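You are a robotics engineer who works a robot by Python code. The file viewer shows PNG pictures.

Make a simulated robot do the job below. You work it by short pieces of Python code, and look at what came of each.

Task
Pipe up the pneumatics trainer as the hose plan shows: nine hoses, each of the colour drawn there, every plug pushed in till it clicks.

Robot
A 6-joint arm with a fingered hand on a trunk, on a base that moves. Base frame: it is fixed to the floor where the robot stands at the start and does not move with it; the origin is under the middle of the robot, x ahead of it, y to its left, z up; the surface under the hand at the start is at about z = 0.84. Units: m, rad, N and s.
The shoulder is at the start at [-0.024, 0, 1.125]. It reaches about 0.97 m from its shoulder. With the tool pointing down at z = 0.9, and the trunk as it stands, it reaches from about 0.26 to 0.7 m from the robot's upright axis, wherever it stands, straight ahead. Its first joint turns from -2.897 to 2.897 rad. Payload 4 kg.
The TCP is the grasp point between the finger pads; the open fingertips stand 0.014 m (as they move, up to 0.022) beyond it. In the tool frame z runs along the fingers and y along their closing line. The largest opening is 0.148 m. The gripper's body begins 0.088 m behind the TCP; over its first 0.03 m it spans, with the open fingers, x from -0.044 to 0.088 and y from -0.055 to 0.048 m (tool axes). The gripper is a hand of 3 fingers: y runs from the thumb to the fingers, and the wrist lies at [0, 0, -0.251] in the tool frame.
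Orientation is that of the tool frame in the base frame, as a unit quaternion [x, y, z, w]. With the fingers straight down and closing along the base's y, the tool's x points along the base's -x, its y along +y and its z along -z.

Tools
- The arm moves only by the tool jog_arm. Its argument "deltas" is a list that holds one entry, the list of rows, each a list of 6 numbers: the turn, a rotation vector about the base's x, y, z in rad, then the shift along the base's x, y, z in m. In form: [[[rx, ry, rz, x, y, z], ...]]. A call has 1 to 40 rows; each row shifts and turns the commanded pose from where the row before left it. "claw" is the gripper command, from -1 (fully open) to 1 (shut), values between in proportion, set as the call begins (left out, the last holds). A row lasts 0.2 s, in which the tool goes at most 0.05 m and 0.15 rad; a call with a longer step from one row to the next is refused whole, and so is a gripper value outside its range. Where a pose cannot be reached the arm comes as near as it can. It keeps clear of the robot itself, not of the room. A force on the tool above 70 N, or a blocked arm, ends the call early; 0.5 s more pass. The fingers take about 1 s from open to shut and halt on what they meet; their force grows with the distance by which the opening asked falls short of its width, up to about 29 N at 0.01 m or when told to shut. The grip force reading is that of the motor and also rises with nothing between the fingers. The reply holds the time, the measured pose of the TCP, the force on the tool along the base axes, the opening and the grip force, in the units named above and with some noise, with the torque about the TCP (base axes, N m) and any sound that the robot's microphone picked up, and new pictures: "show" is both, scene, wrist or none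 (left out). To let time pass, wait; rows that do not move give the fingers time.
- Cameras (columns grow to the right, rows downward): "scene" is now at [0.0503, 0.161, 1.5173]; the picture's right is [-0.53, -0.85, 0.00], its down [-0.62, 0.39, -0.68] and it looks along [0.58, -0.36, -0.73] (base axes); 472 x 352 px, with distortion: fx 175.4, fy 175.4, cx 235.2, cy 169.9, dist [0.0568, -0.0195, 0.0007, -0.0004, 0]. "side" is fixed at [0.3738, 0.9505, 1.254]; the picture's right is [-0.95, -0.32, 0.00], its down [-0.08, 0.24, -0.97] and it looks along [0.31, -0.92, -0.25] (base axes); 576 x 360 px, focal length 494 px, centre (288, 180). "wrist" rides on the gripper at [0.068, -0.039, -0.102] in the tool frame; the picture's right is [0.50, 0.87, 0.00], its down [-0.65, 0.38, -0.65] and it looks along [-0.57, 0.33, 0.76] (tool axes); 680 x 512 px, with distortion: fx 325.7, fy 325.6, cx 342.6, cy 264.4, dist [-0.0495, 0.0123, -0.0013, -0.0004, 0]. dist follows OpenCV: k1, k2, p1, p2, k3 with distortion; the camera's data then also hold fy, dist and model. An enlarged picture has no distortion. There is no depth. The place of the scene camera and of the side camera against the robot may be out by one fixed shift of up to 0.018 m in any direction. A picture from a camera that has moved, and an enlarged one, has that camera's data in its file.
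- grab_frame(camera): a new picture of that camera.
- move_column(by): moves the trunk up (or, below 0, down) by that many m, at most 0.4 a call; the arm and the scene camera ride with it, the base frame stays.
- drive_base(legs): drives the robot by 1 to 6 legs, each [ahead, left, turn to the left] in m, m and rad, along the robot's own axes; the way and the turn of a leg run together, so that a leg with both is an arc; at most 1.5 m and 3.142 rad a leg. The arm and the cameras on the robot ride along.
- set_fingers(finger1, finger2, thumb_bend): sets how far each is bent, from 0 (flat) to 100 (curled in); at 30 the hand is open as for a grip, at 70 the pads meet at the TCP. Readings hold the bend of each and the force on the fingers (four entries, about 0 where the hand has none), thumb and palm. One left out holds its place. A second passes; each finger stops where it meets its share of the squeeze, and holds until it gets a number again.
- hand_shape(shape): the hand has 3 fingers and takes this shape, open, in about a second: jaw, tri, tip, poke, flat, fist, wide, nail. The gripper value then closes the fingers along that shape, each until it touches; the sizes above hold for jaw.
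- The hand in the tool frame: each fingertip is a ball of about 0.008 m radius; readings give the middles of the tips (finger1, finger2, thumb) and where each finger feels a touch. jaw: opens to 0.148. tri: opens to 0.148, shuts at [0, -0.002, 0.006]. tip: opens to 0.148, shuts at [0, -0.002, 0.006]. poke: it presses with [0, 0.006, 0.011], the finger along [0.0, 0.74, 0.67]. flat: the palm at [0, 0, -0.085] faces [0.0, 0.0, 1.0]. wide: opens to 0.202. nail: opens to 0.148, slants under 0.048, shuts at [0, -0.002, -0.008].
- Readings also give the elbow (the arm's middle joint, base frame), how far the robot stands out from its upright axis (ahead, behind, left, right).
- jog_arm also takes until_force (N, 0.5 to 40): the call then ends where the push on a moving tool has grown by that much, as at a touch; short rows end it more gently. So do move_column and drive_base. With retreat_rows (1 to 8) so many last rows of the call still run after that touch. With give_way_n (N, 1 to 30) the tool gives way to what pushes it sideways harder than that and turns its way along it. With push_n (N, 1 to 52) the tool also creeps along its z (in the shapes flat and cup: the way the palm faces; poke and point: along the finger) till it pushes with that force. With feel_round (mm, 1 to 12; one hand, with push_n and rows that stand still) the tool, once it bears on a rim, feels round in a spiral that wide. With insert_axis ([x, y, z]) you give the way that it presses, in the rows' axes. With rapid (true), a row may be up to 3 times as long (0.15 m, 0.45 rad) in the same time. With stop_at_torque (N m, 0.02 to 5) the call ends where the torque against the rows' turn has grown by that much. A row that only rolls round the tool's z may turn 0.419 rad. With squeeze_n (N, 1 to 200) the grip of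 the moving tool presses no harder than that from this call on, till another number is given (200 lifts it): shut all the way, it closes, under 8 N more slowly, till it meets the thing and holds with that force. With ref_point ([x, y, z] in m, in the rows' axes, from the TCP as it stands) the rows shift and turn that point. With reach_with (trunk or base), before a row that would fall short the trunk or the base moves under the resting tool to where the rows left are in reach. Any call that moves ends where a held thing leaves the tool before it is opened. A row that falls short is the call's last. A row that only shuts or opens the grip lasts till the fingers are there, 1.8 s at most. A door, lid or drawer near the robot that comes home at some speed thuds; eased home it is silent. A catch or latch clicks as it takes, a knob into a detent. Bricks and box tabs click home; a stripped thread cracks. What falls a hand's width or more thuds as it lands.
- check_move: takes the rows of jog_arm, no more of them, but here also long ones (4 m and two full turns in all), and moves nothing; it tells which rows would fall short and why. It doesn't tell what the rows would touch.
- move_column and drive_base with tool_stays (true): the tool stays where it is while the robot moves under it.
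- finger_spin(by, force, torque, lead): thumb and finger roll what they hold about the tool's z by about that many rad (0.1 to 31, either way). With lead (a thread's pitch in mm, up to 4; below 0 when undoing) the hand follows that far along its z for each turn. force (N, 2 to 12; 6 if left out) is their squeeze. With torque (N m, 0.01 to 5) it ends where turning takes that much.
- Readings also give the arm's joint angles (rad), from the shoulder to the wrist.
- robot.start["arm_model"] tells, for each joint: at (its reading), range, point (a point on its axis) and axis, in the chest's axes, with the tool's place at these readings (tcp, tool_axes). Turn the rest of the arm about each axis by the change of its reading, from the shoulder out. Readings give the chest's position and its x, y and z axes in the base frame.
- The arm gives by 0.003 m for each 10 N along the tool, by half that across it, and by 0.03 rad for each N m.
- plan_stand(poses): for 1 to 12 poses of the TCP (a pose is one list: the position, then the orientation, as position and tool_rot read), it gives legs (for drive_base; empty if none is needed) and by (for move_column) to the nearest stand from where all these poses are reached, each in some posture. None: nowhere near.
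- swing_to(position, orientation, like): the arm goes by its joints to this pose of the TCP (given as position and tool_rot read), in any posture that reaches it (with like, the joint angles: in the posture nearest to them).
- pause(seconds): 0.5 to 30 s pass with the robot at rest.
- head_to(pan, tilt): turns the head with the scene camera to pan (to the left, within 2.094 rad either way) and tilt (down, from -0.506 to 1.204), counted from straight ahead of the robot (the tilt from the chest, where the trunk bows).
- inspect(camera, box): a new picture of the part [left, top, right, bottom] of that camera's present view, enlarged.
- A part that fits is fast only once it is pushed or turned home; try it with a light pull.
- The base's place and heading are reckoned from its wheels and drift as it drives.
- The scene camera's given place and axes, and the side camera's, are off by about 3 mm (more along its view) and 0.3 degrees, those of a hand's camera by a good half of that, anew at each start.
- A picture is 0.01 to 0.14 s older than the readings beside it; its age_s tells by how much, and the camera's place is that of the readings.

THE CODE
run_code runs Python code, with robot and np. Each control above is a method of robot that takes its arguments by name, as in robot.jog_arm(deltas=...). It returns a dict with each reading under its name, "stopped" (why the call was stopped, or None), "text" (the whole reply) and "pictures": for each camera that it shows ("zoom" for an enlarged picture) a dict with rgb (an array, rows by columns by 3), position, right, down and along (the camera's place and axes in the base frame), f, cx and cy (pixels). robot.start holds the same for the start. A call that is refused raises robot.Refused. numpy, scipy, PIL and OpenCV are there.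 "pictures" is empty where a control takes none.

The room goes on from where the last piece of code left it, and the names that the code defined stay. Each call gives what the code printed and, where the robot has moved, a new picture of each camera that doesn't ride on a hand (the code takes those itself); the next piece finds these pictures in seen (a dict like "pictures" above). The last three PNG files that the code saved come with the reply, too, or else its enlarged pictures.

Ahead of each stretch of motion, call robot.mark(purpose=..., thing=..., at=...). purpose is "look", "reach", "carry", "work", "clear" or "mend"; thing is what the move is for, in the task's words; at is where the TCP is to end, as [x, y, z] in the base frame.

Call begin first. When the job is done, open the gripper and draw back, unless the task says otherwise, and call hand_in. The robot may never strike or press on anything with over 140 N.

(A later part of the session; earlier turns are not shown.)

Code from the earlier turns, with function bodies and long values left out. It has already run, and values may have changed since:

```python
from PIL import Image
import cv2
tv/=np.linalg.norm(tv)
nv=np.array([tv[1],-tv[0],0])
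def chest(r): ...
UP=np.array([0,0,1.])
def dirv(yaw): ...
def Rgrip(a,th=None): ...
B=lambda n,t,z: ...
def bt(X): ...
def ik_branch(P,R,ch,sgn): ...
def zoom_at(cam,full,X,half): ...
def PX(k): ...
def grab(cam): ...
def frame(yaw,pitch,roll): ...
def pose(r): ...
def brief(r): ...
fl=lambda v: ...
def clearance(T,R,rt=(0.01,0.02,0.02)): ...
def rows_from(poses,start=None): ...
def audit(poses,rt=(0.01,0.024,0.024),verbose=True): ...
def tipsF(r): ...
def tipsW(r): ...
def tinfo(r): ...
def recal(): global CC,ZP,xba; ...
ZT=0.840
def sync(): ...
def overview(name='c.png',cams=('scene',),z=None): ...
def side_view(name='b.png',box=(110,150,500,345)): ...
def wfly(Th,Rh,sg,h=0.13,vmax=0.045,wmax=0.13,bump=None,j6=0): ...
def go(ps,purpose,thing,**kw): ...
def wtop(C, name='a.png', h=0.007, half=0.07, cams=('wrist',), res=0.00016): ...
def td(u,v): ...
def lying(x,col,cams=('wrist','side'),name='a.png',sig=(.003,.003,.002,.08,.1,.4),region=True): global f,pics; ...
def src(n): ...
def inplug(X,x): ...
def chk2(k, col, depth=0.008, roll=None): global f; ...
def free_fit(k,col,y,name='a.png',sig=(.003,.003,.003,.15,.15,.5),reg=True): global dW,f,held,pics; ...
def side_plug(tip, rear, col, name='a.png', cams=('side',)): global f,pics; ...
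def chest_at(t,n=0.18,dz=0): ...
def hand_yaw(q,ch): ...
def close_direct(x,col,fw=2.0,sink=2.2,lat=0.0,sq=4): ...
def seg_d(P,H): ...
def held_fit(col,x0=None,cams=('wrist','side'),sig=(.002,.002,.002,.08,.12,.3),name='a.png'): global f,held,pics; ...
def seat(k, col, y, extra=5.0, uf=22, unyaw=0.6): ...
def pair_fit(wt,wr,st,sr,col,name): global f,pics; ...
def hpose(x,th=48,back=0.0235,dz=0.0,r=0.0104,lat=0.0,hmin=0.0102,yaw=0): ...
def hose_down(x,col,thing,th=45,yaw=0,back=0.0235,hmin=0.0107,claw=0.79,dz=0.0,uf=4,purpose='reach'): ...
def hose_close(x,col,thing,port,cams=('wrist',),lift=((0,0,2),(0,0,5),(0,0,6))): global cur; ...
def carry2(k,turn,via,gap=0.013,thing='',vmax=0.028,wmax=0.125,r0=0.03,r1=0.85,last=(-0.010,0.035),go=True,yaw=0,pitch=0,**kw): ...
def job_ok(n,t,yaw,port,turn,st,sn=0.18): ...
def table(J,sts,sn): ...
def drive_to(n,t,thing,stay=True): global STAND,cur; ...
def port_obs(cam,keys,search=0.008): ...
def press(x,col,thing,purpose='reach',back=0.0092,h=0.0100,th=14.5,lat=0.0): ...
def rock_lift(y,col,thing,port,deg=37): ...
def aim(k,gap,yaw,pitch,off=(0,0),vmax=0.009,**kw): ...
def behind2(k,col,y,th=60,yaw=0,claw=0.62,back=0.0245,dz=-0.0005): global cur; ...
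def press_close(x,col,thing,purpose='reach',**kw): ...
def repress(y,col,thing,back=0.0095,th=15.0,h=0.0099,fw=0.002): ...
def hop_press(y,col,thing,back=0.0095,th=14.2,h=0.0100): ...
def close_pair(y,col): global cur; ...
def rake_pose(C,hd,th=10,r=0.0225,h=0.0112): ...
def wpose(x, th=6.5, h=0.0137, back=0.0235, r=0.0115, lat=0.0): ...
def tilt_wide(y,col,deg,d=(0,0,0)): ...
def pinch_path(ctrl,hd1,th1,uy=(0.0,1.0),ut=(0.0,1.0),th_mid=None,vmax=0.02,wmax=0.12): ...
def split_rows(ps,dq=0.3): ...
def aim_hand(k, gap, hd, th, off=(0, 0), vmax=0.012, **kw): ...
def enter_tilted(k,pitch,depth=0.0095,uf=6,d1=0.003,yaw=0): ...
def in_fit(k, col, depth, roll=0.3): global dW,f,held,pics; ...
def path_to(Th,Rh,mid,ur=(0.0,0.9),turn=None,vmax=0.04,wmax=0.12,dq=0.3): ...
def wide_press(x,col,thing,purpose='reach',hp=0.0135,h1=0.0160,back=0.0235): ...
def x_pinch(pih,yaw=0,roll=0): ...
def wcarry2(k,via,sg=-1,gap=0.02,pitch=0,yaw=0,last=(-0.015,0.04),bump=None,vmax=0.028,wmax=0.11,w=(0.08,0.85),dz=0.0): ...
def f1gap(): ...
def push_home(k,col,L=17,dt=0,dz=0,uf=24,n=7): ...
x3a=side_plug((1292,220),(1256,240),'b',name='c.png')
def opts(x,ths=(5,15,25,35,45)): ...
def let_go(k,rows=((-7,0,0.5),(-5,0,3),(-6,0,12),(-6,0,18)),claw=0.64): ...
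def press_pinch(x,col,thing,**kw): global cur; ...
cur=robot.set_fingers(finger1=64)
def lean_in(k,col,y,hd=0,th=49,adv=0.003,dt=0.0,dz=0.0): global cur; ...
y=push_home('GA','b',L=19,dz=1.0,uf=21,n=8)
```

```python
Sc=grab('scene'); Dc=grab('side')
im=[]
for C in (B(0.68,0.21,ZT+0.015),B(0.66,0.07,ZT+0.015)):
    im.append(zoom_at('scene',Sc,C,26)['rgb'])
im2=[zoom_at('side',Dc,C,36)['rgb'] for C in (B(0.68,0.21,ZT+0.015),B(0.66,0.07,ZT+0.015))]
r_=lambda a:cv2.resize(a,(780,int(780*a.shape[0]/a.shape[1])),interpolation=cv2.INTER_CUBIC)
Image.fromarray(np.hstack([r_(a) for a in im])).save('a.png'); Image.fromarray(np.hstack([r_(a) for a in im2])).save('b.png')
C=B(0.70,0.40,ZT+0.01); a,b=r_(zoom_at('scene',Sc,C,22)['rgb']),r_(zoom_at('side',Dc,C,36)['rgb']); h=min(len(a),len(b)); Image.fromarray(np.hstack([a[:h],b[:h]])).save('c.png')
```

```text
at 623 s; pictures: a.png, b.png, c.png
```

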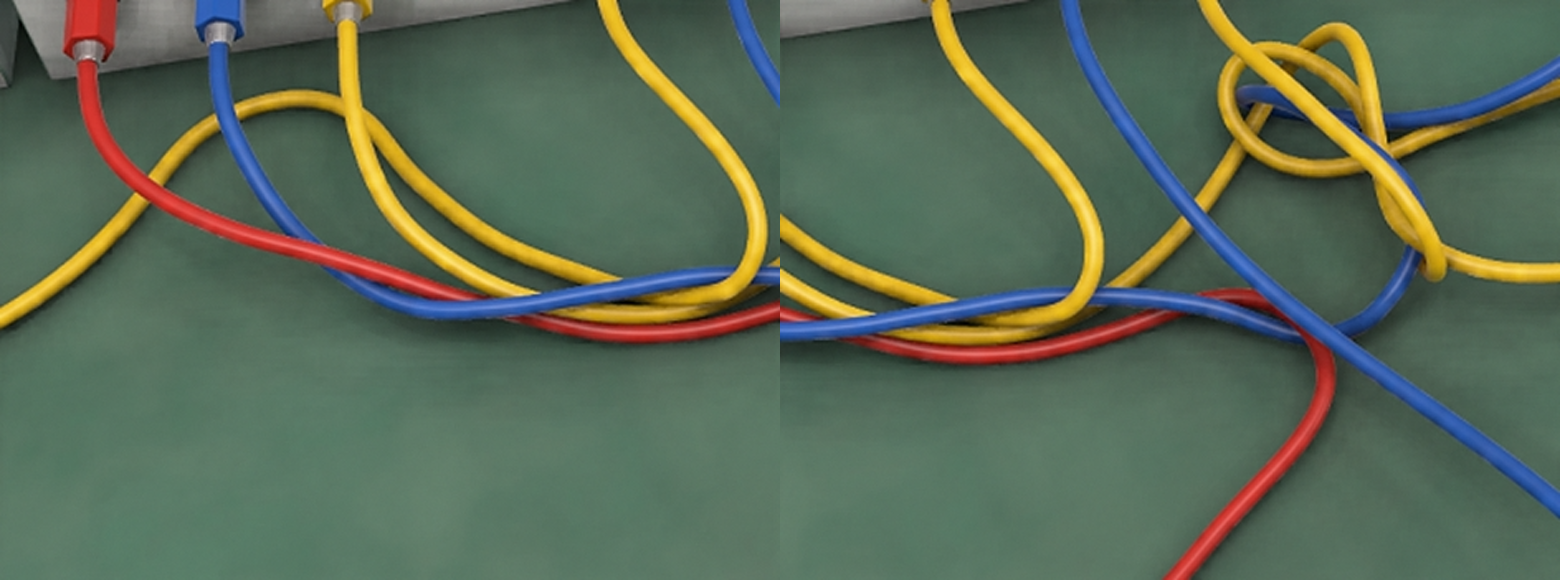

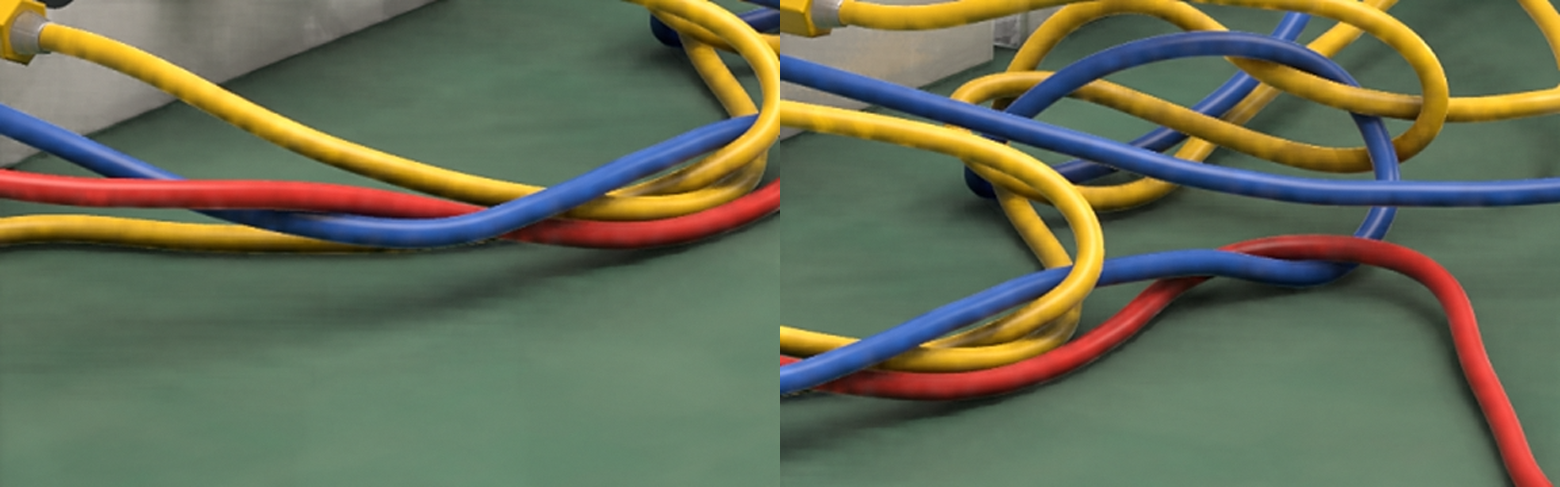

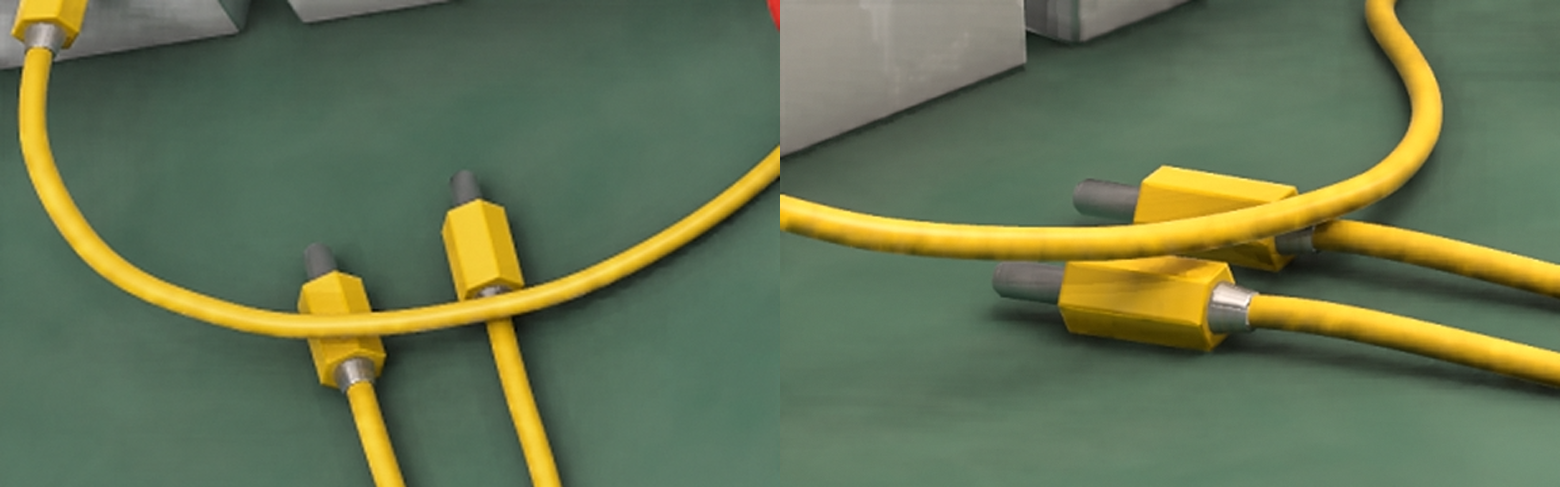

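```python
xR=side_plug((1161,545),(1121,490),'r',name='a.png',cams=('side','scene'))
xB1l=side_plug((872,714),(742,692),'b',name='b.png',cams=('side','scene'))
xB1r=side_plug((907,646),(786,624),'b',name='c.png',cams=('side','scene'))
xY1l=np.r_[B(0.695,0.416,ZT+0.007),np.radians(21),0,0]; xY1r=np.r_[B(0.715,0.385,ZT+0.007),np.radians(15),0,0]
x3c=np.r_[B(0.45,-0.08,ZT+0.007),np.radians(-100),0,0]
def fq(q): return '   ----------------- ' if q is None else ' J3 %4.2f J4 %5.2f J5 %5.2f J6 %5.2f'%tuple(q[2:])
for sn,st in ((0.18,-0.10),(0.18,0.05),(0.14,0.10),(0.14,0.62),(0.08,0.2)):
    ch=chest_at(st,sn); print('stand',sn,st)
    for nm,x in (('red',xR),('B1l',xB1l),('B1r',xB1r),('Y1l',xY1l),('3a',x3a),('3c',x3c)):
        print('  ',nm.ljust(4),fq(ik_branch(*wpose(x,th=3),ch,1)),'|',fq(ik_branch(*wpose(x,th=20,h=0.04),ch,1)))
    for k,hd in (('AIR',-20),('VA',-10),('DA',-10),('2A',5),('4B',10)):
        R=Rgrip(dirv(np.radians(hd)),np.radians(42)); T=PX(k)-0.034*nv+0.008*UP; print('  ',k.ljust(4),fq(ik_branch(T,R,ch,1)),'|',fq(ik_branch(T,R,ch,-1)))
```

```text
[0.3932 0.2541 0.847 ] 135.69239515717527 0.05649976732654029
plug [0.3913 0.2567 0.847 ] [137.5  -0.1   1.3] [130, 172] 0.31
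[0.4182 0.4821 0.847 ] -158.6965306673787 0.050863171479911096
plug [0.417  0.4834 0.8468] [-160.6    0.   -55.4] [107, 165] 0.29
[0.4364 0.4308 0.847 ] -161.26019264349338 0.05078134314370518
plug [0.4359 0.4307 0.8468] [-160.8    0.     6.9] [107, 156] 0.3
stand 0.18 -0.1
   red   J3 2.11 J4  0.04 J5  0.31 J6 -0.45 |  J3 2.12 J4  0.75 J5  0.48 J6 -1.28
   B1l   J3 1.06 J4 -0.02 J5  0.97 J6 -1.29 |  J3 0.56 J4  0.18 J5  1.48 J6 -1.41
   B1r   J3 1.29 J4 -0.02 J5  0.85 J6 -1.35 |  J3 0.93 J4  0.18 J5  1.30 J6 -1.50
   Y1l   J3 0.57 J4 -0.06 J5  1.15 J6  1.50 |  J3 1.16 J4 -0.33 J5  0.61 J6  1.77
   3a    J3 2.31 J4 -0.10 J5  0.18 J6  2.62 |  J3 2.31 J4 -0.93 J5  0.41 J6 -2.67
   3c    J3 2.51 J4 -0.66 J5  0.06 J6 -2.64 |  J3 2.42 J4 -0.74 J5  0.45 J6 -2.38
   AIR     -----------------  |    ----------------- 
   VA      -----------------  |    ----------------- 
   DA    J3 0.63 J4 -0.88 J5  0.92 J6  2.60 |  J3 0.63 J4  2.26 J5 -0.92 J6 -0.55
   2A    J3 1.76 J4 -2.15 J5  0.37 J6 -2.72 |  J3 1.76 J4  0.99 J5 -0.37 J6  0.42
   4B    J3 2.02 J4  2.98 J5  0.43 J6 -1.99 |  J3 2.02 J4 -0.17 J5 -0.43 J6  1.15
stand 0.18 0.05
   red   J3 2.46 J4  0.36 J5  0.09 J6 -1.06 |  J3 2.40 J4  0.84 J5  0.43 J6 -1.74
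   B1l   J3 1.72 J4 -0.02 J5  0.60 J6 -1.40 |  J3 1.46 J4  0.18 J5  1.03 J6 -1.61
   B1r   J3 1.85 J4 -0.02 J5  0.53 J6 -1.49 |  J3 1.60 J4  0.17 J5  0.97 J6 -1.69
   Y1l   J3 1.33 J4 -0.05 J5  0.74 J6  1.34 |  J3 1.66 J4 -0.40 J5  0.30 J6  1.70
   3a    J3 2.15 J4  0.03 J5  0.27 J6  2.11 |  J3 2.25 J4 -1.10 J5  0.32 J6 -2.90
   3c    J3 2.48 J4 -0.14 J5  0.05 J6  2.61 |  J3 2.49 J4 -1.21 J5  0.34 J6 -2.37
   AIR     -----------------  |    ----------------- 
   VA    J3 0.87 J4 -0.97 J5  0.82 J6  2.71 |  J3 0.87 J4  2.18 J5 -0.82 J6 -0.43
   DA    J3 1.40 J4 -1.31 J5  0.60 J6  3.05 |  J3 1.40 J4  1.83 J5 -0.60 J6 -0.09
   2A    J3 1.98 J4 -2.87 J5  0.40 J6 -2.22 |  J3 1.98 J4  0.27 J5 -0.40 J6  0.92
   4B    J3 1.98 J4  2.41 J5  0.47 J6 -1.71 |  J3 1.98 J4 -0.73 J5 -0.47 J6  1.43
stand 0.14 0.1
   red   J3 2.43 J4  0.37 J5  0.12 J6 -1.27 |  J3 2.33 J4  0.67 J5  0.49 J6 -1.74
   B1l   J3 1.79 J4 -0.02 J5  0.57 J6 -1.53 |  J3 1.52 J4  0.15 J5  1.01 J6 -1.70
   B1r   J3 1.89 J4 -0.01 J5  0.51 J6 -1.62 |  J3 1.63 J4  0.13 J5  0.97 J6 -1.78
   Y1l   J3 1.29 J4 -0.03 J5  0.75 J6  1.22 |  J3 1.64 J4 -0.25 J5  0.29 J6  1.44
   3a    J3 1.95 J4  0.03 J5  0.40 J6  2.06 |  J3 2.07 J4 -0.86 J5  0.36 J6  3.05
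   3c    J3 2.31 J4 -0.00 J5  0.17 J6  2.38 |  J3 2.35 J4 -1.06 J5  0.36 J6 -2.67
   AIR     -----------------  |    ----------------- 
   VA    J3 0.95 J4 -1.00 J5  0.73 J6  2.69 |  J3 0.95 J4  2.14 J5 -0.73 J6 -0.45
   DA    J3 1.41 J4 -1.36 J5  0.53 J6  3.02 |  J3 1.41 J4  1.78 J5 -0.53 J6 -0.12
   2A    J3 1.87 J4 -3.08 J5  0.33 J6 -2.11 |  J3 1.87 J4  0.06 J5 -0.33 J6  1.03
   4B    J3 1.78 J4  2.10 J5  0.42 J6 -1.44 |  J3 1.78 J4 -1.04 J5 -0.42 J6  1.70
stand 0.14 0.62
   red   J3 1.91 J4  0.12 J5  0.50 J6 -2.39 |  J3 1.62 J4  0.01 J5  0.99 J6 -2.27
   B1l   J3 2.36 J4  0.07 J5  0.19 J6 -2.87 |  J3 2.18 J4 -0.26 J5  0.62 J6 -2.45
   B1r   J3 2.24 J4  0.06 J5  0.27 J6 -2.96 |  J3 2.06 J4 -0.28 J5  0.67 J6 -2.54
   Y1l   J3 1.50 J4  0.14 J5  0.66 J6  0.20 |  J3 1.73 J4  0.76 J5  0.45 J6 -0.45
   3a      -----------------  |    ----------------- 
   3c      -----------------  |  J3 0.87 J4 -0.22 J5  0.79 J6  1.89
   AIR   J3 1.83 J4 -2.19 J5  0.39 J6 -2.61 |  J3 1.83 J4  0.95 J5 -0.39 J6  0.53
   VA    J3 1.87 J4 -3.06 J5  0.33 J6 -2.09 |  J3 1.87 J4  0.08 J5 -0.33 J6  1.05
   DA    J3 1.77 J4  2.64 J5  0.30 J6 -1.70 |  J3 1.77 J4 -0.51 J5 -0.30 J6  1.44
   2A    J3 1.02 J4  1.09 J5  0.66 J6 -0.60 |  J3 1.02 J4 -2.05 J5 -0.66 J6  2.54
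   4B      -----------------  |    ----------------- 
stand 0.08 0.2
   red   J3 2.34 J4  0.29 J5  0.20 J6 -1.52 |  J3 2.18 J4  0.44 J5  0.63 J6 -1.78
   B1l   J3 1.89 J4 -0.01 J5  0.51 J6 -1.76 |  J3 1.62 J4  0.09 J5  0.98 J6 -1.87
   B1r   J3 1.95 J4 -0.00 J5  0.48 J6 -1.87 |  J3 1.67 J4  0.06 J5  0.96 J6 -1.95
   Y1l   J3 1.22 J4  0.01 J5  0.79 J6  1.01 |  J3 1.59 J4  0.05 J5  0.31 J6  0.97
   3a    J3 1.52 J4  0.03 J5  0.64 J6  1.97 |  J3 1.70 J4 -0.55 J5  0.49 J6  2.59
   3c    J3 1.97 J4  0.02 J5  0.39 J6  2.21 |  J3 2.06 J4 -0.79 J5  0.42 J6  3.12
   AIR     -----------------  |    ----------------- 
   VA    J3 1.07 J4 -1.07 J5  0.58 J6  2.66 |  J3 1.07 J4  2.07 J5 -0.58 J6 -0.48
   DA    J3 1.40 J4 -1.45 J5  0.40 J6  2.96 |  J3 1.40 J4  1.70 J5 -0.40 J6 -0.19
   2A    J3 1.65 J4  2.56 J5  0.22 J6 -1.61 |  J3 1.65 J4 -0.59 J5 -0.22 J6  1.53
   4B    J3 1.38 J4  1.45 J5  0.44 J6 -0.84 |  J3 1.38 J4 -1.69 J5 -0.44 J6  2.30
at 623 s; pictures: a.png, b.png, c.png
```

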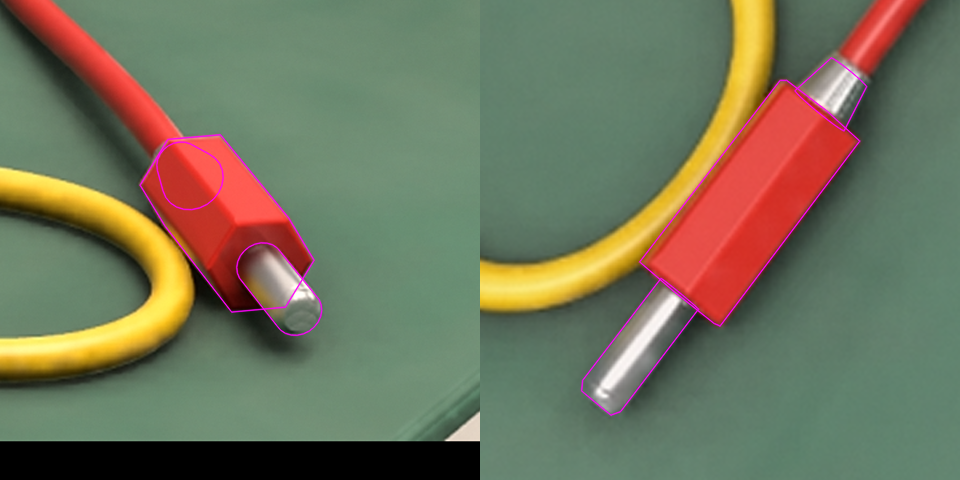

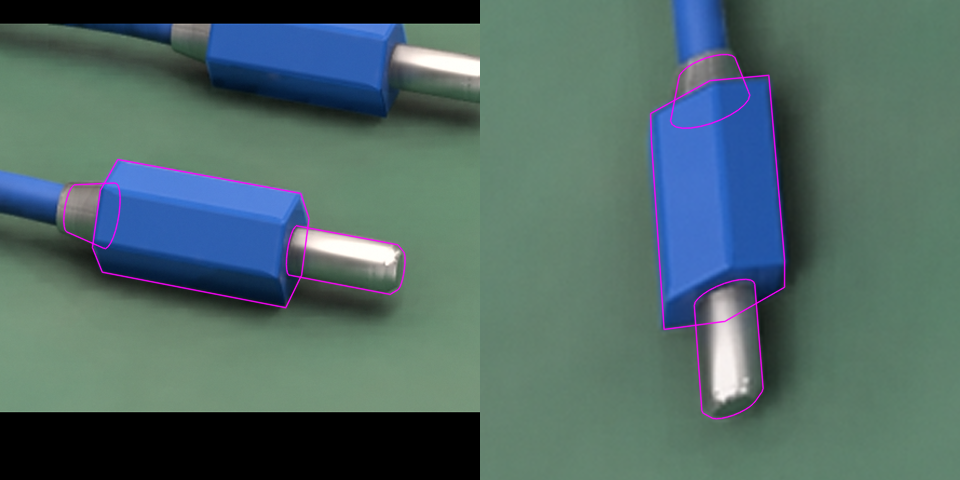

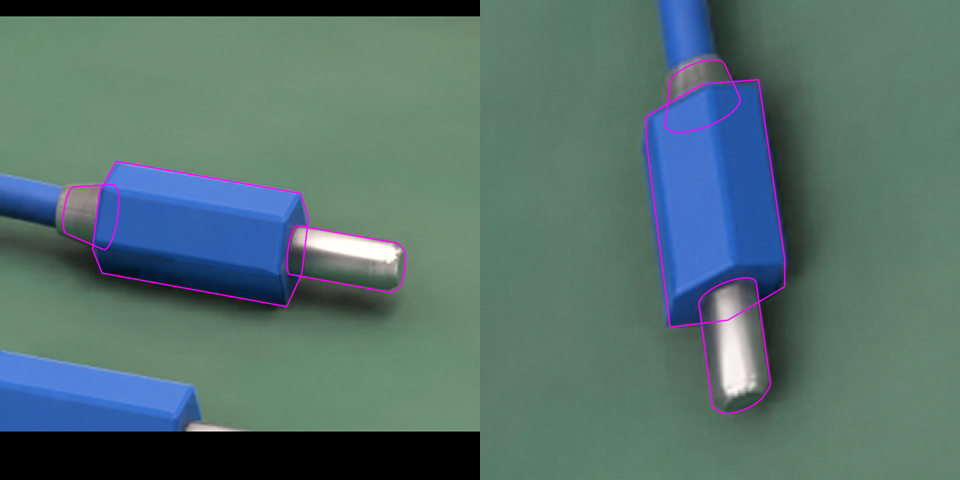

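```python
def sq(q): return '   none    ' if q is None else '%4.2f/%5.2f '%(q[2],q[4])
print('            '+''.join(n_.ljust(11) for n_ in ('red','B1l','B1r','Y1l','3a','3c','AIR','VA','DA','DB','2A','4A','4B')))
for sn in (0.07,0.10,0.13):
  for st in (0.24,0.27,0.30):
    ch=chest_at(st,sn); s='%.2f %.2f   '%(sn,st)
    for x in (xR,xB1l,xB1r,xY1l,x3a,x3c): s+=sq(ik_branch(*wpose(x,th=3),ch,1))
    for k,hd in (('AIR',-20),('VA',-10),('DA',-10),('DB',-10),('2A',5),('4A',10),('4B',10)):
        R=Rgrip(dirv(np.radians(hd)),np.radians(40)); T=PX(k)-0.034*nv+0.008*UP; s+=sq(ik_branch(T,R,ch,-1))
    print(s)
print(chest(cur)[0]-chest_at(-0.1025,0.1796)[0])
```

```text
red        B1l        B1r        Y1l        3a         3c         AIR        VA         DA         DB         2A         4A         4B         
0.07 0.24   2.32/ 0.23 1.95/ 0.47 1.99/ 0.45 1.23/ 0.79 1.37/ 0.73 1.86/ 0.46    none    1.13/-0.52 1.41/-0.34 1.48/-0.28 1.57/-0.19 1.31/-0.43 1.21/-0.50 
0.07 0.27   2.31/ 0.23 2.01/ 0.44 2.03/ 0.42 1.27/ 0.76 1.26/ 0.79 1.79/ 0.49 0.65/-0.87 1.22/-0.47 1.46/-0.30 1.52/-0.25 1.55/-0.21 1.24/-0.48 1.12/-0.54 
0.07 0.30   2.30/ 0.24 2.06/ 0.41 2.07/ 0.40 1.31/ 0.75 1.15/ 0.85 1.71/ 0.54 0.83/-0.78 1.29/-0.42 1.50/-0.27 1.54/-0.22 1.52/-0.24 1.16/-0.52 1.02/-0.60 
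0.10 0.24   2.41/ 0.16 2.04/ 0.42 2.08/ 0.39 1.39/ 0.70 1.48/ 0.67 1.95/ 0.40 0.70/-0.89 1.28/-0.50 1.54/-0.34 1.61/-0.30 1.69/-0.23 1.45/-0.43 1.35/-0.48 
0.10 0.27   2.40/ 0.17 2.09/ 0.38 2.12/ 0.36 1.42/ 0.68 1.38/ 0.72 1.88/ 0.44 0.89/-0.80 1.36/-0.45 1.59/-0.32 1.64/-0.27 1.67/-0.25 1.38/-0.47 1.27/-0.53 
0.10 0.30   2.39/ 0.18 2.15/ 0.35 2.16/ 0.34 1.45/ 0.66 1.27/ 0.78 1.80/ 0.48 1.02/-0.73 1.43/-0.41 1.62/-0.29 1.67/-0.25 1.64/-0.27 1.30/-0.51 1.18/-0.57 
0.13 0.24   2.50/ 0.10 2.12/ 0.36 2.17/ 0.33 1.52/ 0.62 1.58/ 0.61 2.03/ 0.35 0.91/-0.83 1.40/-0.49 1.66/-0.36 1.73/-0.33 1.81/-0.29 1.57/-0.44 1.48/-0.49 
0.13 0.27   2.50/ 0.11 2.18/ 0.33 2.21/ 0.30 1.56/ 0.60 1.48/ 0.66 1.96/ 0.39 1.06/-0.76 1.48/-0.45 1.70/-0.34 1.76/-0.31 1.79/-0.30 1.51/-0.47 1.40/-0.52 
0.13 0.30   2.48/ 0.12 2.23/ 0.29 2.25/ 0.28 1.59/ 0.59 1.38/ 0.72 1.88/ 0.43 1.18/-0.70 1.55/-0.42 1.74/-0.32 1.79/-0.30 1.76/-0.31 1.43/-0.51 1.31/-0.56 
[-0.0013  0.0014  0.0011]
at 623 s; pictures: none, as the robot has not moved
```

```python
let_go('GA',rows=((-8,0,0.5),(-5,0,3),(-6,0,12),(-10,0,25),(-10,0,30),(-5,0,15)))
print(np.round(clearance(*pose(cur),(0.022,0.022,0.022)),3))
drive_to(0.10,0.29,'red hose, AIR OUT and the ports on the left',stay=False)
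names=['AIR','VA','DA','DB','2A','4A','4B']
print(port_obs('scene',names)); recal()
```

```text
t 624.3 stopped None TCP [ 0.7391 -0.2211  0.9786] F [ 0.7 -0.4  0.6] q [ 0.7   0.55  2.17  2.46  0.57 -1.74]
  bend [63.0, 63.0, 62.0] ff [0.0, 0.1, 0.1, 0.0, 0.0, 0.1] gf 0.2 tips [[0.0178, 0.0118, 0.0064], [-0.0187, 0.011, 0.0058], [0.0003, -0.0217, 0.0048]]
  >> joints allow a turn about the tool's z of: [4.712, -1.222]
  moved [-34.9   1.5  86.3]
[0.051 0.117]
leg [0.062 0.396 0.   ]
t 628.6 stopped None TCP [0.6564 0.1696 0.9788] F [-1.1 -0.6 -1.6] q [ 0.7   0.55  2.17  2.46  0.57 -1.74]
  bend [63.0, 63.0, 62.0] ff [0.0, 0.1, 0.1, 0.0, 0.1, 0.0] gf 0.1 tips [[0.0178, 0.0118, 0.0064], [-0.0187, 0.011, 0.0058], [0.0003, -0.0217, 0.0048]]
base [0.0922 0.2892 0.    ] -0.008
   scene AIR [-1.2  0.4] 69
   scene VA [-1.   0.3] 71
   scene DA [-1. -0.] 72
   scene DB [-1.1 -0.1] 71
   scene 2A [-1.6 -1.1] 71
5
rms 0.9769365840884763
side [-3.2  4.8  4.1 -2.8 -1.5  1.1] [3.7 4.5 2.5 3.5 2.8 3.9]
scene [-1.6  2.6 14.1  8.1 -0.3  2.1] [1.1 1.7 0.5 1.9 1.1 0.6]
wrist [ 0.5 -1.8 -3.4 -1.7  3.2 -1.1] [0.4 0.3 0.3 0.6 0.9 0.7]
z 0.884896495560596 bench [[ 0.8024 -0.1588 -0.3602]
 [ 0.8017 -0.1589 -0.3594]
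 [ 0.8017 -0.1597 -0.3615]
 [ 0.8003 -0.1604 -0.3642]] [0.001  0.0005 0.0028]
0.8049572622936169 0.13515474101604852
at 629 s; pictures: scene, side, 3405_zoom.png, 3406_zoom.png, 3407_zoom.png
```

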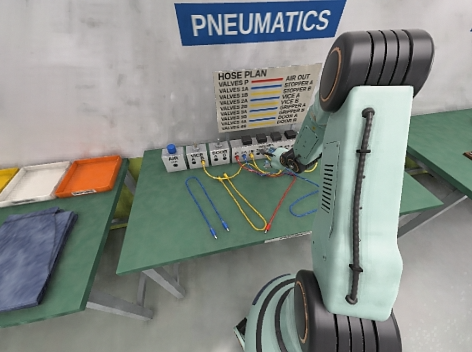

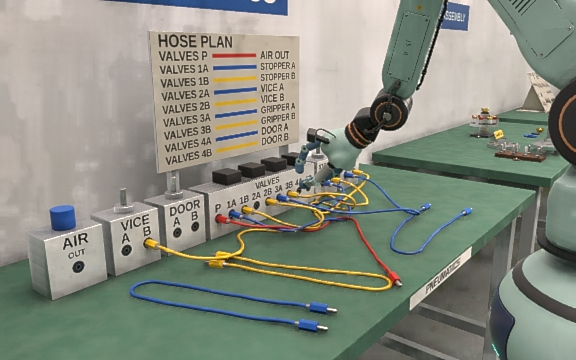

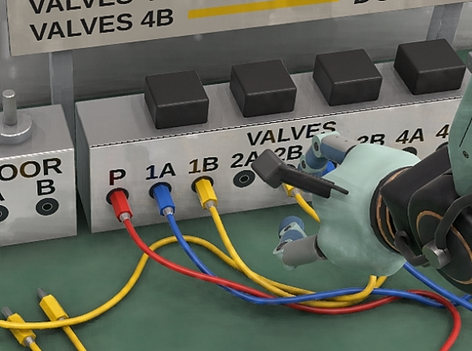

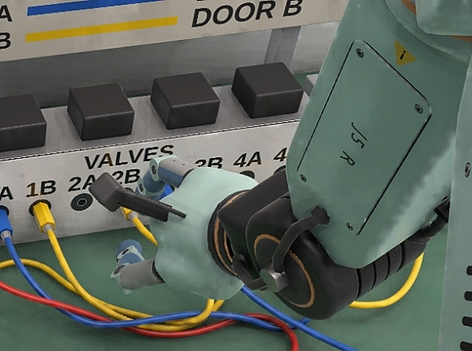

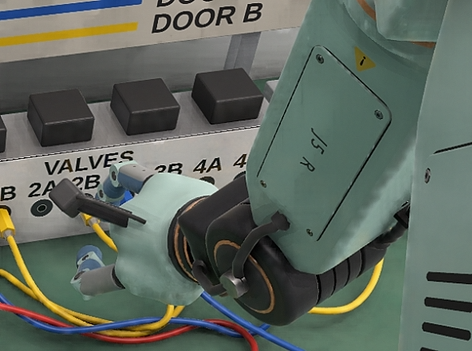

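```python
xR=side_plug((1161,545),(1121,490),'r',name='a.png',cams=('side','scene'))
Th,Rh=wpose(xR,th=6,h=0.0137+0.032)
ps=wfly(Th,Rh,+1,h=0.14,vmax=0.04,wmax=0.13,bump=(0,0.1,0)); ps=split_rows(ps,0.3); audit(ps,(0.042,0.019,0.019))
for p in ps[::3]: print(bt(p[0]).round(3),bt(p[1][:,2]).round(2),np.round(clearance(*p,(0.042,0.022,0.022)),3))
print(robot.check_move(deltas=[rows_from(ps+[wpose(xR,th=3)])])['text'][:400])
```

```text
[0.3917 0.2557 0.847 ] 135.695413230227 0.05650053843164881
plug [0.3895 0.2589 0.8474] [137.3   0.2   3.1] [128, 134] 0.32
q [ 0.7   0.55  2.17  2.46  0.57 -1.74] -> [ 0.54  0.48  2.37  0.29  0.33 -1.81] margin [0.17 3.  ] rows 21 clear [0.177 0.034]
audit {'n': 21.0, 'err': 0.0, 'lim': 0.167, 'j5': 0.329, 'dq': 0.15, 'box': 0.132, 'table': 0.034} q_end [ 0.54  0.48  2.37  0.29  0.33 -1.81]
[0.642 0.174 0.981] [ 0.74  0.08 -0.67] [0.132 0.118]
[0.586 0.189 0.979] [ 0.64  0.22 -0.74] [0.185 0.114]
[0.538 0.204 0.974] [ 0.5   0.3  -0.81] [0.237 0.109]
[0.498 0.216 0.967] [ 0.34  0.31 -0.89] [0.275 0.102]
[0.464 0.227 0.957] [ 0.2   0.26 -0.94] [0.292 0.094]
[0.434 0.236 0.942] [ 0.08  0.18 -0.98] [0.309 0.081]
[0.41  0.244 0.918] [-0.02  0.08 -1.  ] [0.329 0.059]
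every row is in reach
fingertips at the last pose, as now bent (base frame): [[0.455, 0.107, 0.854], [0.486, 0.087, 0.852], [0.451, 0.07, 0.853]]
at 629 s; pictures: scene, side, a.png
```

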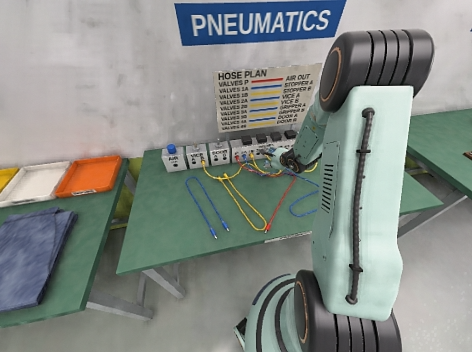

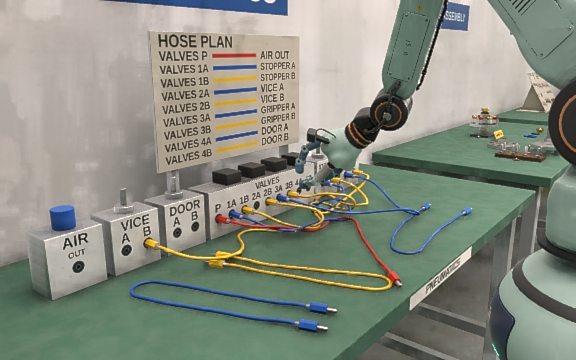

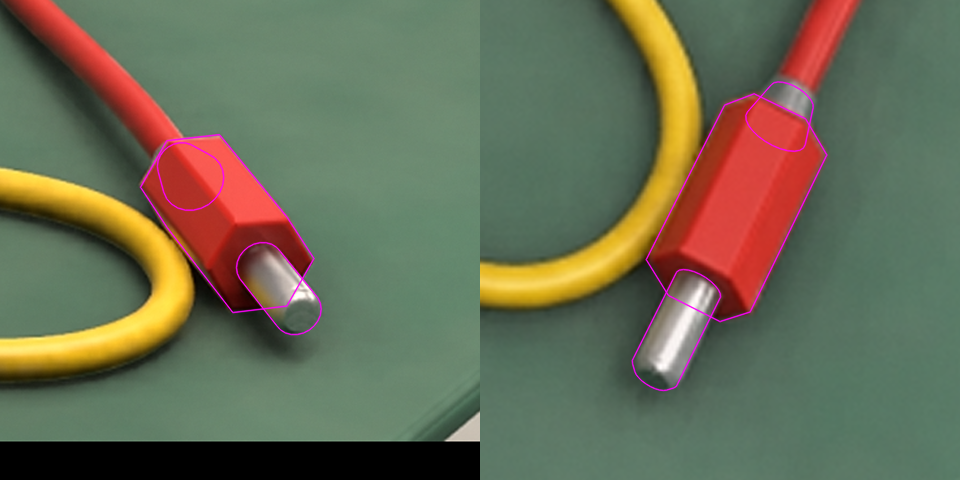

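```python
robot.mark(purpose='reach',thing='red hose: free plug, for AIR OUT',at=fl(Th))
cur=robot.set_fingers(finger1=52,finger2=66,thumb_bend=64); sync()
ps=split_rows(wfly(Th,Rh,+1,h=0.14,vmax=0.04,wmax=0.13,bump=(0,0.1,0)),0.3)
if go(ps,'reach','red hose: free plug, for AIR OUT'):
    print(tipsF(cur).round(1).tolist()); x=lying(xR,'r',cams=('wrist','side'),sig=(.003,.003,.0005,.05,.02,.2)); x1=lying(x,'r',cams=('wrist',),region=False,name='c.png'); wtop(x[:3],'b.png',h=0.003,half=0.05)
```

```text
q [ 0.7   0.55  2.17  2.46  0.57 -1.74] -> [ 0.54  0.48  2.37  0.29  0.33 -1.81] margin [0.17 3.  ] rows 21 clear [0.177 0.034]
t 634.5 stopped None TCP [0.4014 0.2477 0.8921] F [-0.6 -0.  -0.4] q [ 0.53  0.48  2.38  0.28  0.32 -1.8 ]
  bend [52.0, 66.0, 63.0] ff [0.0, 0.0, 0.0, 0.1, 0.0, 0.1] gf 0.1 tips [[0.036, 0.02, 0.0061], [-0.0132, 0.0085, 0.0067], [0.0001, -0.019, 0.0049]]
  >> joints allow a turn about the tool's z of: [4.712, -1.222]
  miss mm [-1.7  1.3 -0.2] mrad [-2.1 -0.   5.3]
[[41.2, 0.7, 6.1], [-7.2, -14.0, 6.7], [-9.4, 16.5, 4.9]]
plug [0.3898 0.2583 0.8474] [137.3  -0.6   3.8] [165, 121] 0.33
[[25.6, 1.2, 42.2], [-22.4, -13.7, 36.8], [-25.0, 16.8, 38.4]] [49.6 44.2 45.7]
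plug [0.3899 0.2584 0.8473] [137.   -1.9   1.7] [165] 0.26
[[25.7, 1.5, 42.3], [-22.2, -13.7, 36.9], [-25.0, 16.8, 38.4]] [49.6 44.2 45.7]
at 635 s; pictures: scene, side, a.png, c.png, b.png
```

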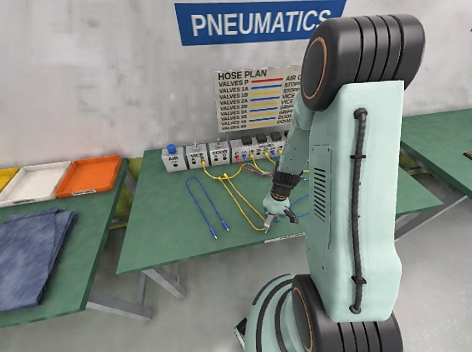

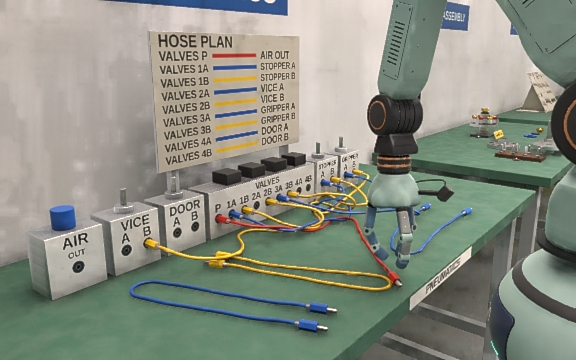

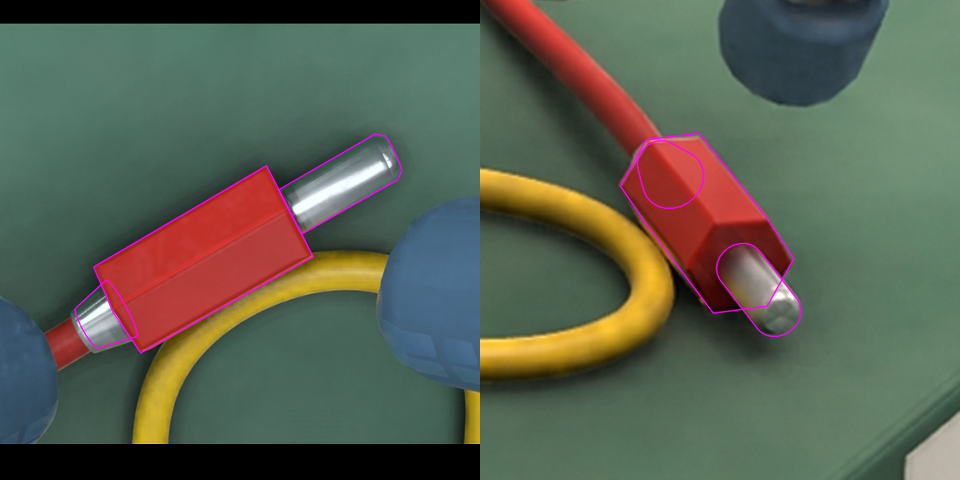

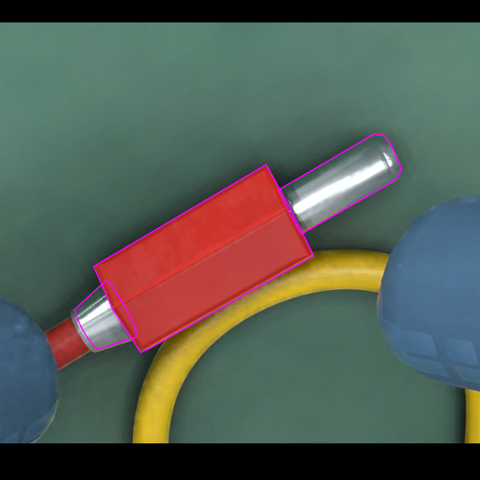

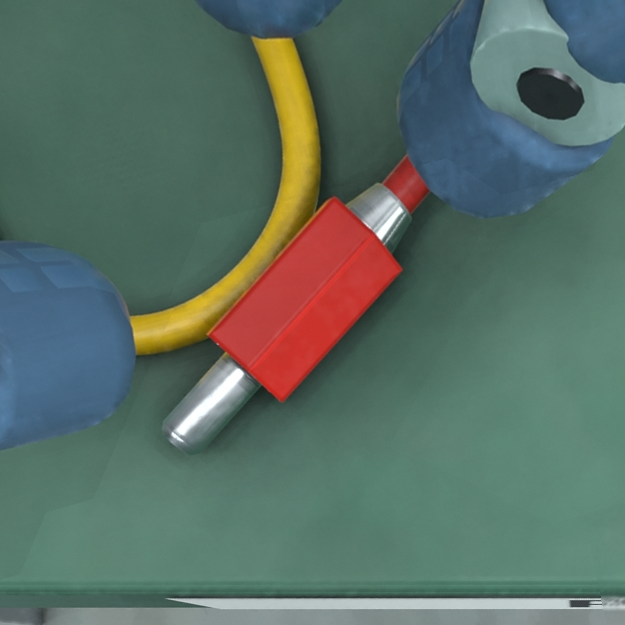

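```python
def press_pinch(x,col,thing,**kw):
    global cur
    y=wide_press(x,col,thing,**kw); F=frame(y[3],y[4],0); tp=np.array([F.T@(t-y[:3])*1e3 for t in tipsW(cur)]); m=tp[1:].mean(0); w=tipsF(cur); lat=m[1]-w[1:,1].mean()
    if not(y[4]<-0.17 and -31<m[0]<-24.5 and abs(lat)<3 and m[2]<-0.8): print('CHECK',m,lat); return y,False
    cur=robot.set_fingers(finger2=70,thumb_bend=70); brief(cur); print(tipsF(cur).round(1).tolist())
    return held_fit(col,x0=y,cams=('wrist',),sig=(.002,.002,.001,.06,.06,.3),name='b.png'),True
y,ok=press_pinch(x1,'r','red hose: free plug, for AIR OUT',hp=0.0135,back=0.0232)
```

```text
tilt 3.2 [[23.7, 0.2, 16.0], [-24.6, -14.4, 12.7], [-26.9, 16.0, 14.4]]
audit {'n': 6.0, 'err': 0.0, 'lim': 0.169, 'j5': 0.178, 'dq': 0.037, 'box': 0.336, 'table': 0.002} q_end [ 0.51  0.57  2.39  0.38  0.18 -1.88]
t 636.0 stopped None TCP [0.4039 0.2461 0.86  ] F [0.2 0.4 2.7] q [ 0.52  0.57  2.38  0.37  0.2  -1.87]
  bend [52.0, 66.0, 63.0] ff [2.8, 0.0, 0.0, 0.1, 0.0, 0.1] gf 1.1 tips [[0.0362, 0.0206, 0.0061], [-0.0132, 0.0085, 0.0067], [0.0001, -0.019, 0.0049]]
  >> touch: [[0.0367, 0.0205, 0.0149], -, -]
  >> joints allow a turn about the tool's z of: [4.887, -1.222]
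  miss mm [ 0.7 -0.5  0.2] mrad [ 8.6 10.9 -7.3]
  touch f1 [42.   0.6 14.9] h 9.4
plug [0.3891 0.2595 0.8507] [139.  -14.2  -2.8] [130] 0.23
[[23.1, -0.7, 7.1], [-26.1, -12.9, 3.4], [-27.2, 17.6, 5.1]] [17.9 14.1 15.8]
pitched [[20.7, -0.7, 12.6], [-26.1, -12.9, -3.1], [-27.6, 17.6, -1.7]]
t 637.8 stopped None TCP [0.403  0.2464 0.8605] F [ 0.6 -0.2  4.3] q [ 0.51  0.56  2.38  0.35  0.2  -1.84]
  bend [52.0, 68.0, 70.0] ff [3.3, 0.1, 0.0, 0.0, 0.1, 0.0] gf 2.0 tips [[0.0362, 0.0206, 0.0061], [-0.009, 0.0059, 0.0074], [0.0004, -0.0109, 0.007]]
  >> mean force: [-0.09, 0.03, 4.27]
  >> touch: [[0.0361, 0.0201, 0.0152], -, -]
[[41.7, 0.3, 6.1], [-4.8, -9.6, 7.4], [-5.1, 9.6, 7.0]]
plug [0.3886 0.2593 0.8505] [139.  -12.2  -1.7] [127] 0.24
tips [[20.1, -1.2, 12.0], [-24.6, -9.2, -1.9], [-24.2, 10.1, -1.4]] pitch in hand 74.3 yaw 2.2
at 638 s; pictures: scene, side, a.png, b.png
```

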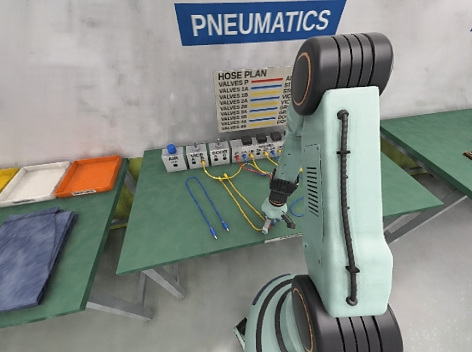

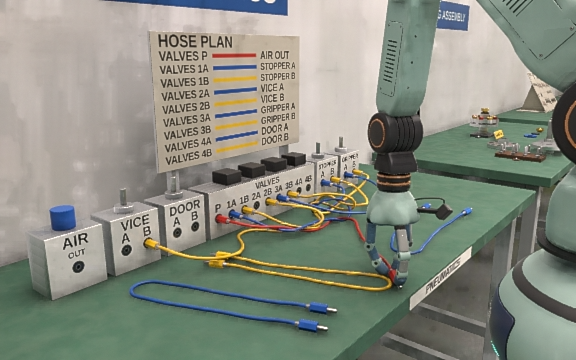

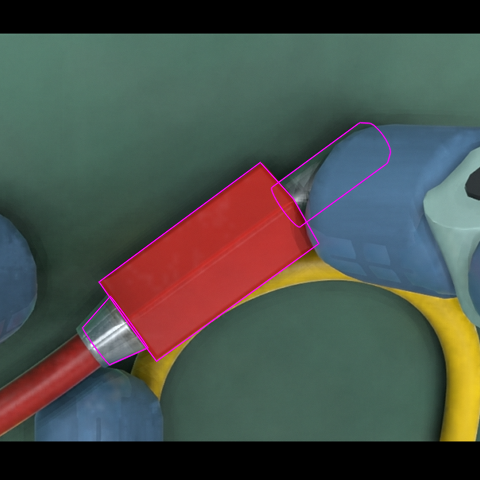

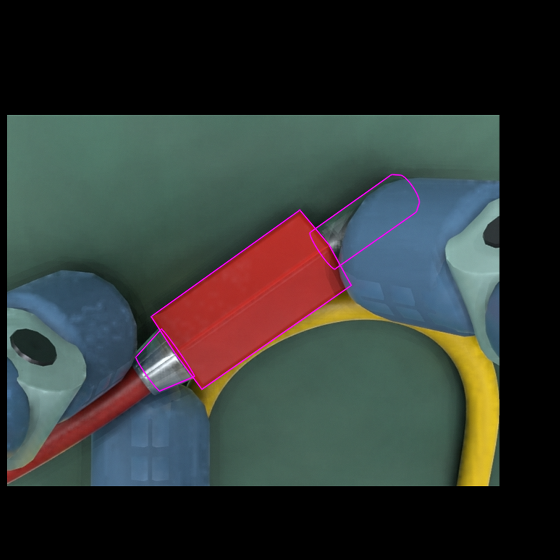

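```python
def lift_curl(y,col,thing,th=28,dh=0,move=np.zeros(3),up=0.028,purpose='carry'):
    global cur
    P0=tipsW(cur)[1:].mean(0); hd=np.degrees(y[3])
    ps=split_rows(pinch_path([P0+0.4*up*UP,P0+up*UP+move],hd+dh,th,vmax=0.012,wmax=0.10),0.25); au=audit(ps,(0.042,0.012,0.012))
    if not go(ps,purpose,thing): return y
    cur=robot.set_fingers(finger1=64); brief(cur); print(tipsF(cur).round(1).tolist())
    return held_fit(col,x0=x_pinch(63),cams=('wrist',),sig=(.002,.002,.004,.1,.2,.3))
y=lift_curl(y,'r','red hose: plug to AIR OUT',th=32,dh=-3,move=0.006*nv+0.006*tv)
```

```text
audit {'n': 7.0, 'err': 0.0, 'lim': 0.206, 'j5': 0.262, 'dq': 0.135, 'box': 0.268, 'table': 0.007} q_end [ 0.66  0.7   2.03  0.36  0.9  -1.94]
t 639.6 stopped None TCP [0.4129 0.2488 0.8883] F [0.2 0.2 0.3] q [ 0.66  0.71  2.02  0.36  0.9  -1.93]
  bend [52.0, 68.0, 70.0] ff [0.0, 0.1, 0.1, 0.0, 0.1, 0.0] gf 0.1 tips [[0.0362, 0.0206, 0.0061], [-0.009, 0.0059, 0.0074], [0.0004, -0.0109, 0.007]]
  >> joints allow a turn about the tool's z of: [4.887, -1.047]
  miss mm [ 0.6 -0.6 -2.5] mrad [-3.3  4.1 -5.2]
t 641.0 stopped None TCP [0.4128 0.2491 0.8882] F [ 0.7 -0.6 -0.4] q [ 0.66  0.71  2.02  0.36  0.9  -1.93]
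  bend [56.0, 68.0, 70.0] ff [1.3, 0.0, 0.0, 0.0, 0.0, 0.0] gf 0.9 tips [[0.0292, 0.0171, 0.0077], [-0.009, 0.0059, 0.0074], [0.0004, -0.0109, 0.007]]
  >> mean force: [0.11, -0.06, -0.19]
  >> touch: [[0.0267, 0.0177, 0.0171], -, -]
[[33.8, -0.2, 7.7], [-4.8, -9.6, 7.4], [-5.1, 9.6, 7.0]]
plug [0.3951 0.2669 0.8823] [138.8   5.6  -0.7] [118] 0.29
tips [[10.3, -1.2, 17.1], [-24.9, -8.7, 0.1], [-24.2, 10.5, 0.3]] pitch in hand 63.5 yaw 3.2
at 641 s; pictures: scene, side, a.png
```

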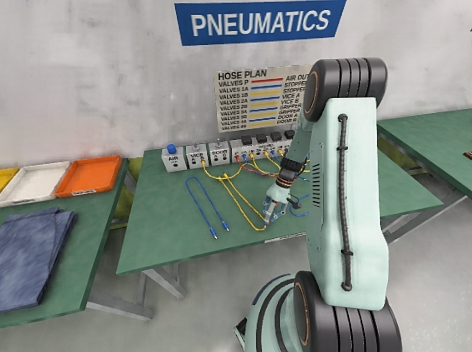

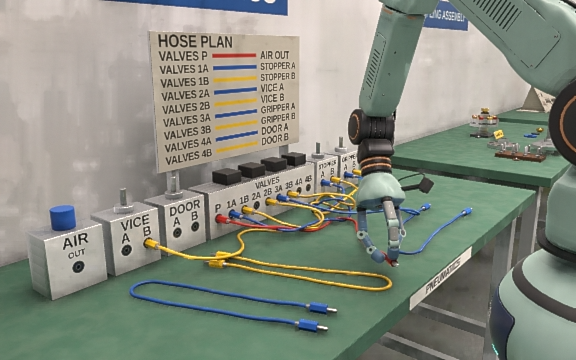

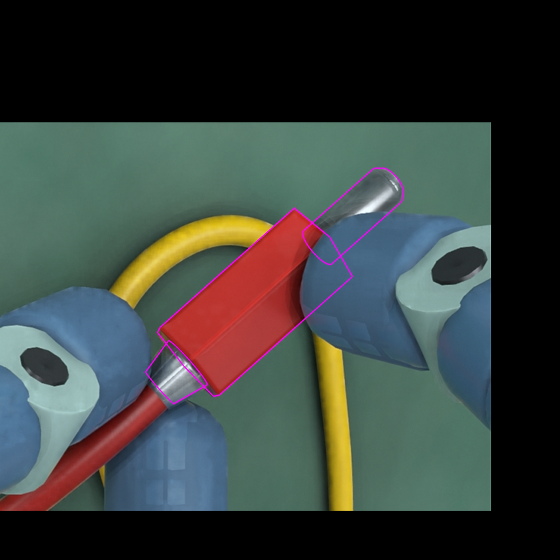

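```python
ps=split_rows(pinch_path([B(0.47,0.29,0.895),B(0.52,0.35,0.90),B(0.535,0.42,0.90)],108,37,vmax=0.018,wmax=0.08),0.25); audit(ps,(0.03,0.012,0.012))
go(ps,'carry','red hose: plug to AIR OUT'); print(tipsF(cur).round(1).tolist())
y=held_fit('r',cams=('wrist','side'),sig=(.002,.002,.003,.1,.12,.3)); side_view('b.png')
```

```text
audit {'n': 14.0, 'err': 0.0, 'lim': 0.554, 'j5': 0.912, 'dq': 0.043, 'box': 0.201, 'table': 0.032} q_end [ 0.38  0.75  1.84  0.83  0.93 -1.52]
t 644.4 stopped None TCP [0.5366 0.4215 0.9084] F [ 0.  -0.9 -0.9] q [ 0.38  0.75  1.84  0.83  0.93 -1.53]
  bend [56.0, 68.0, 70.0] ff [2.5, 0.0, 0.0, 0.1, 0.0, 0.0] gf 0.4 tips [[0.0278, 0.017, 0.0077], [-0.009, 0.0059, 0.0074], [0.0004, -0.0109, 0.007]]
  >> touch: [[0.0281, 0.019, 0.0175], -, -]
  >> joints allow a turn about the tool's z of: [4.538, -1.396]
  miss mm [ 1.5  1.8 -0.3] mrad [ 3.9 -9.2  2.2]
[[32.6, -0.8, 7.7], [-4.8, -9.6, 7.4], [-5.1, 9.6, 7.0]]
plug [0.5284 0.4424 0.9054] [108.8   7.7   5. ] [113, 69] 0.36
tips [[9.2, -1.9, 16.2], [-23.7, -10.4, -1.8], [-23.8, 8.9, -1.8]] pitch in hand 60.6 yaw 0.7
at 644 s; pictures: scene, side, a.png, b.png
```

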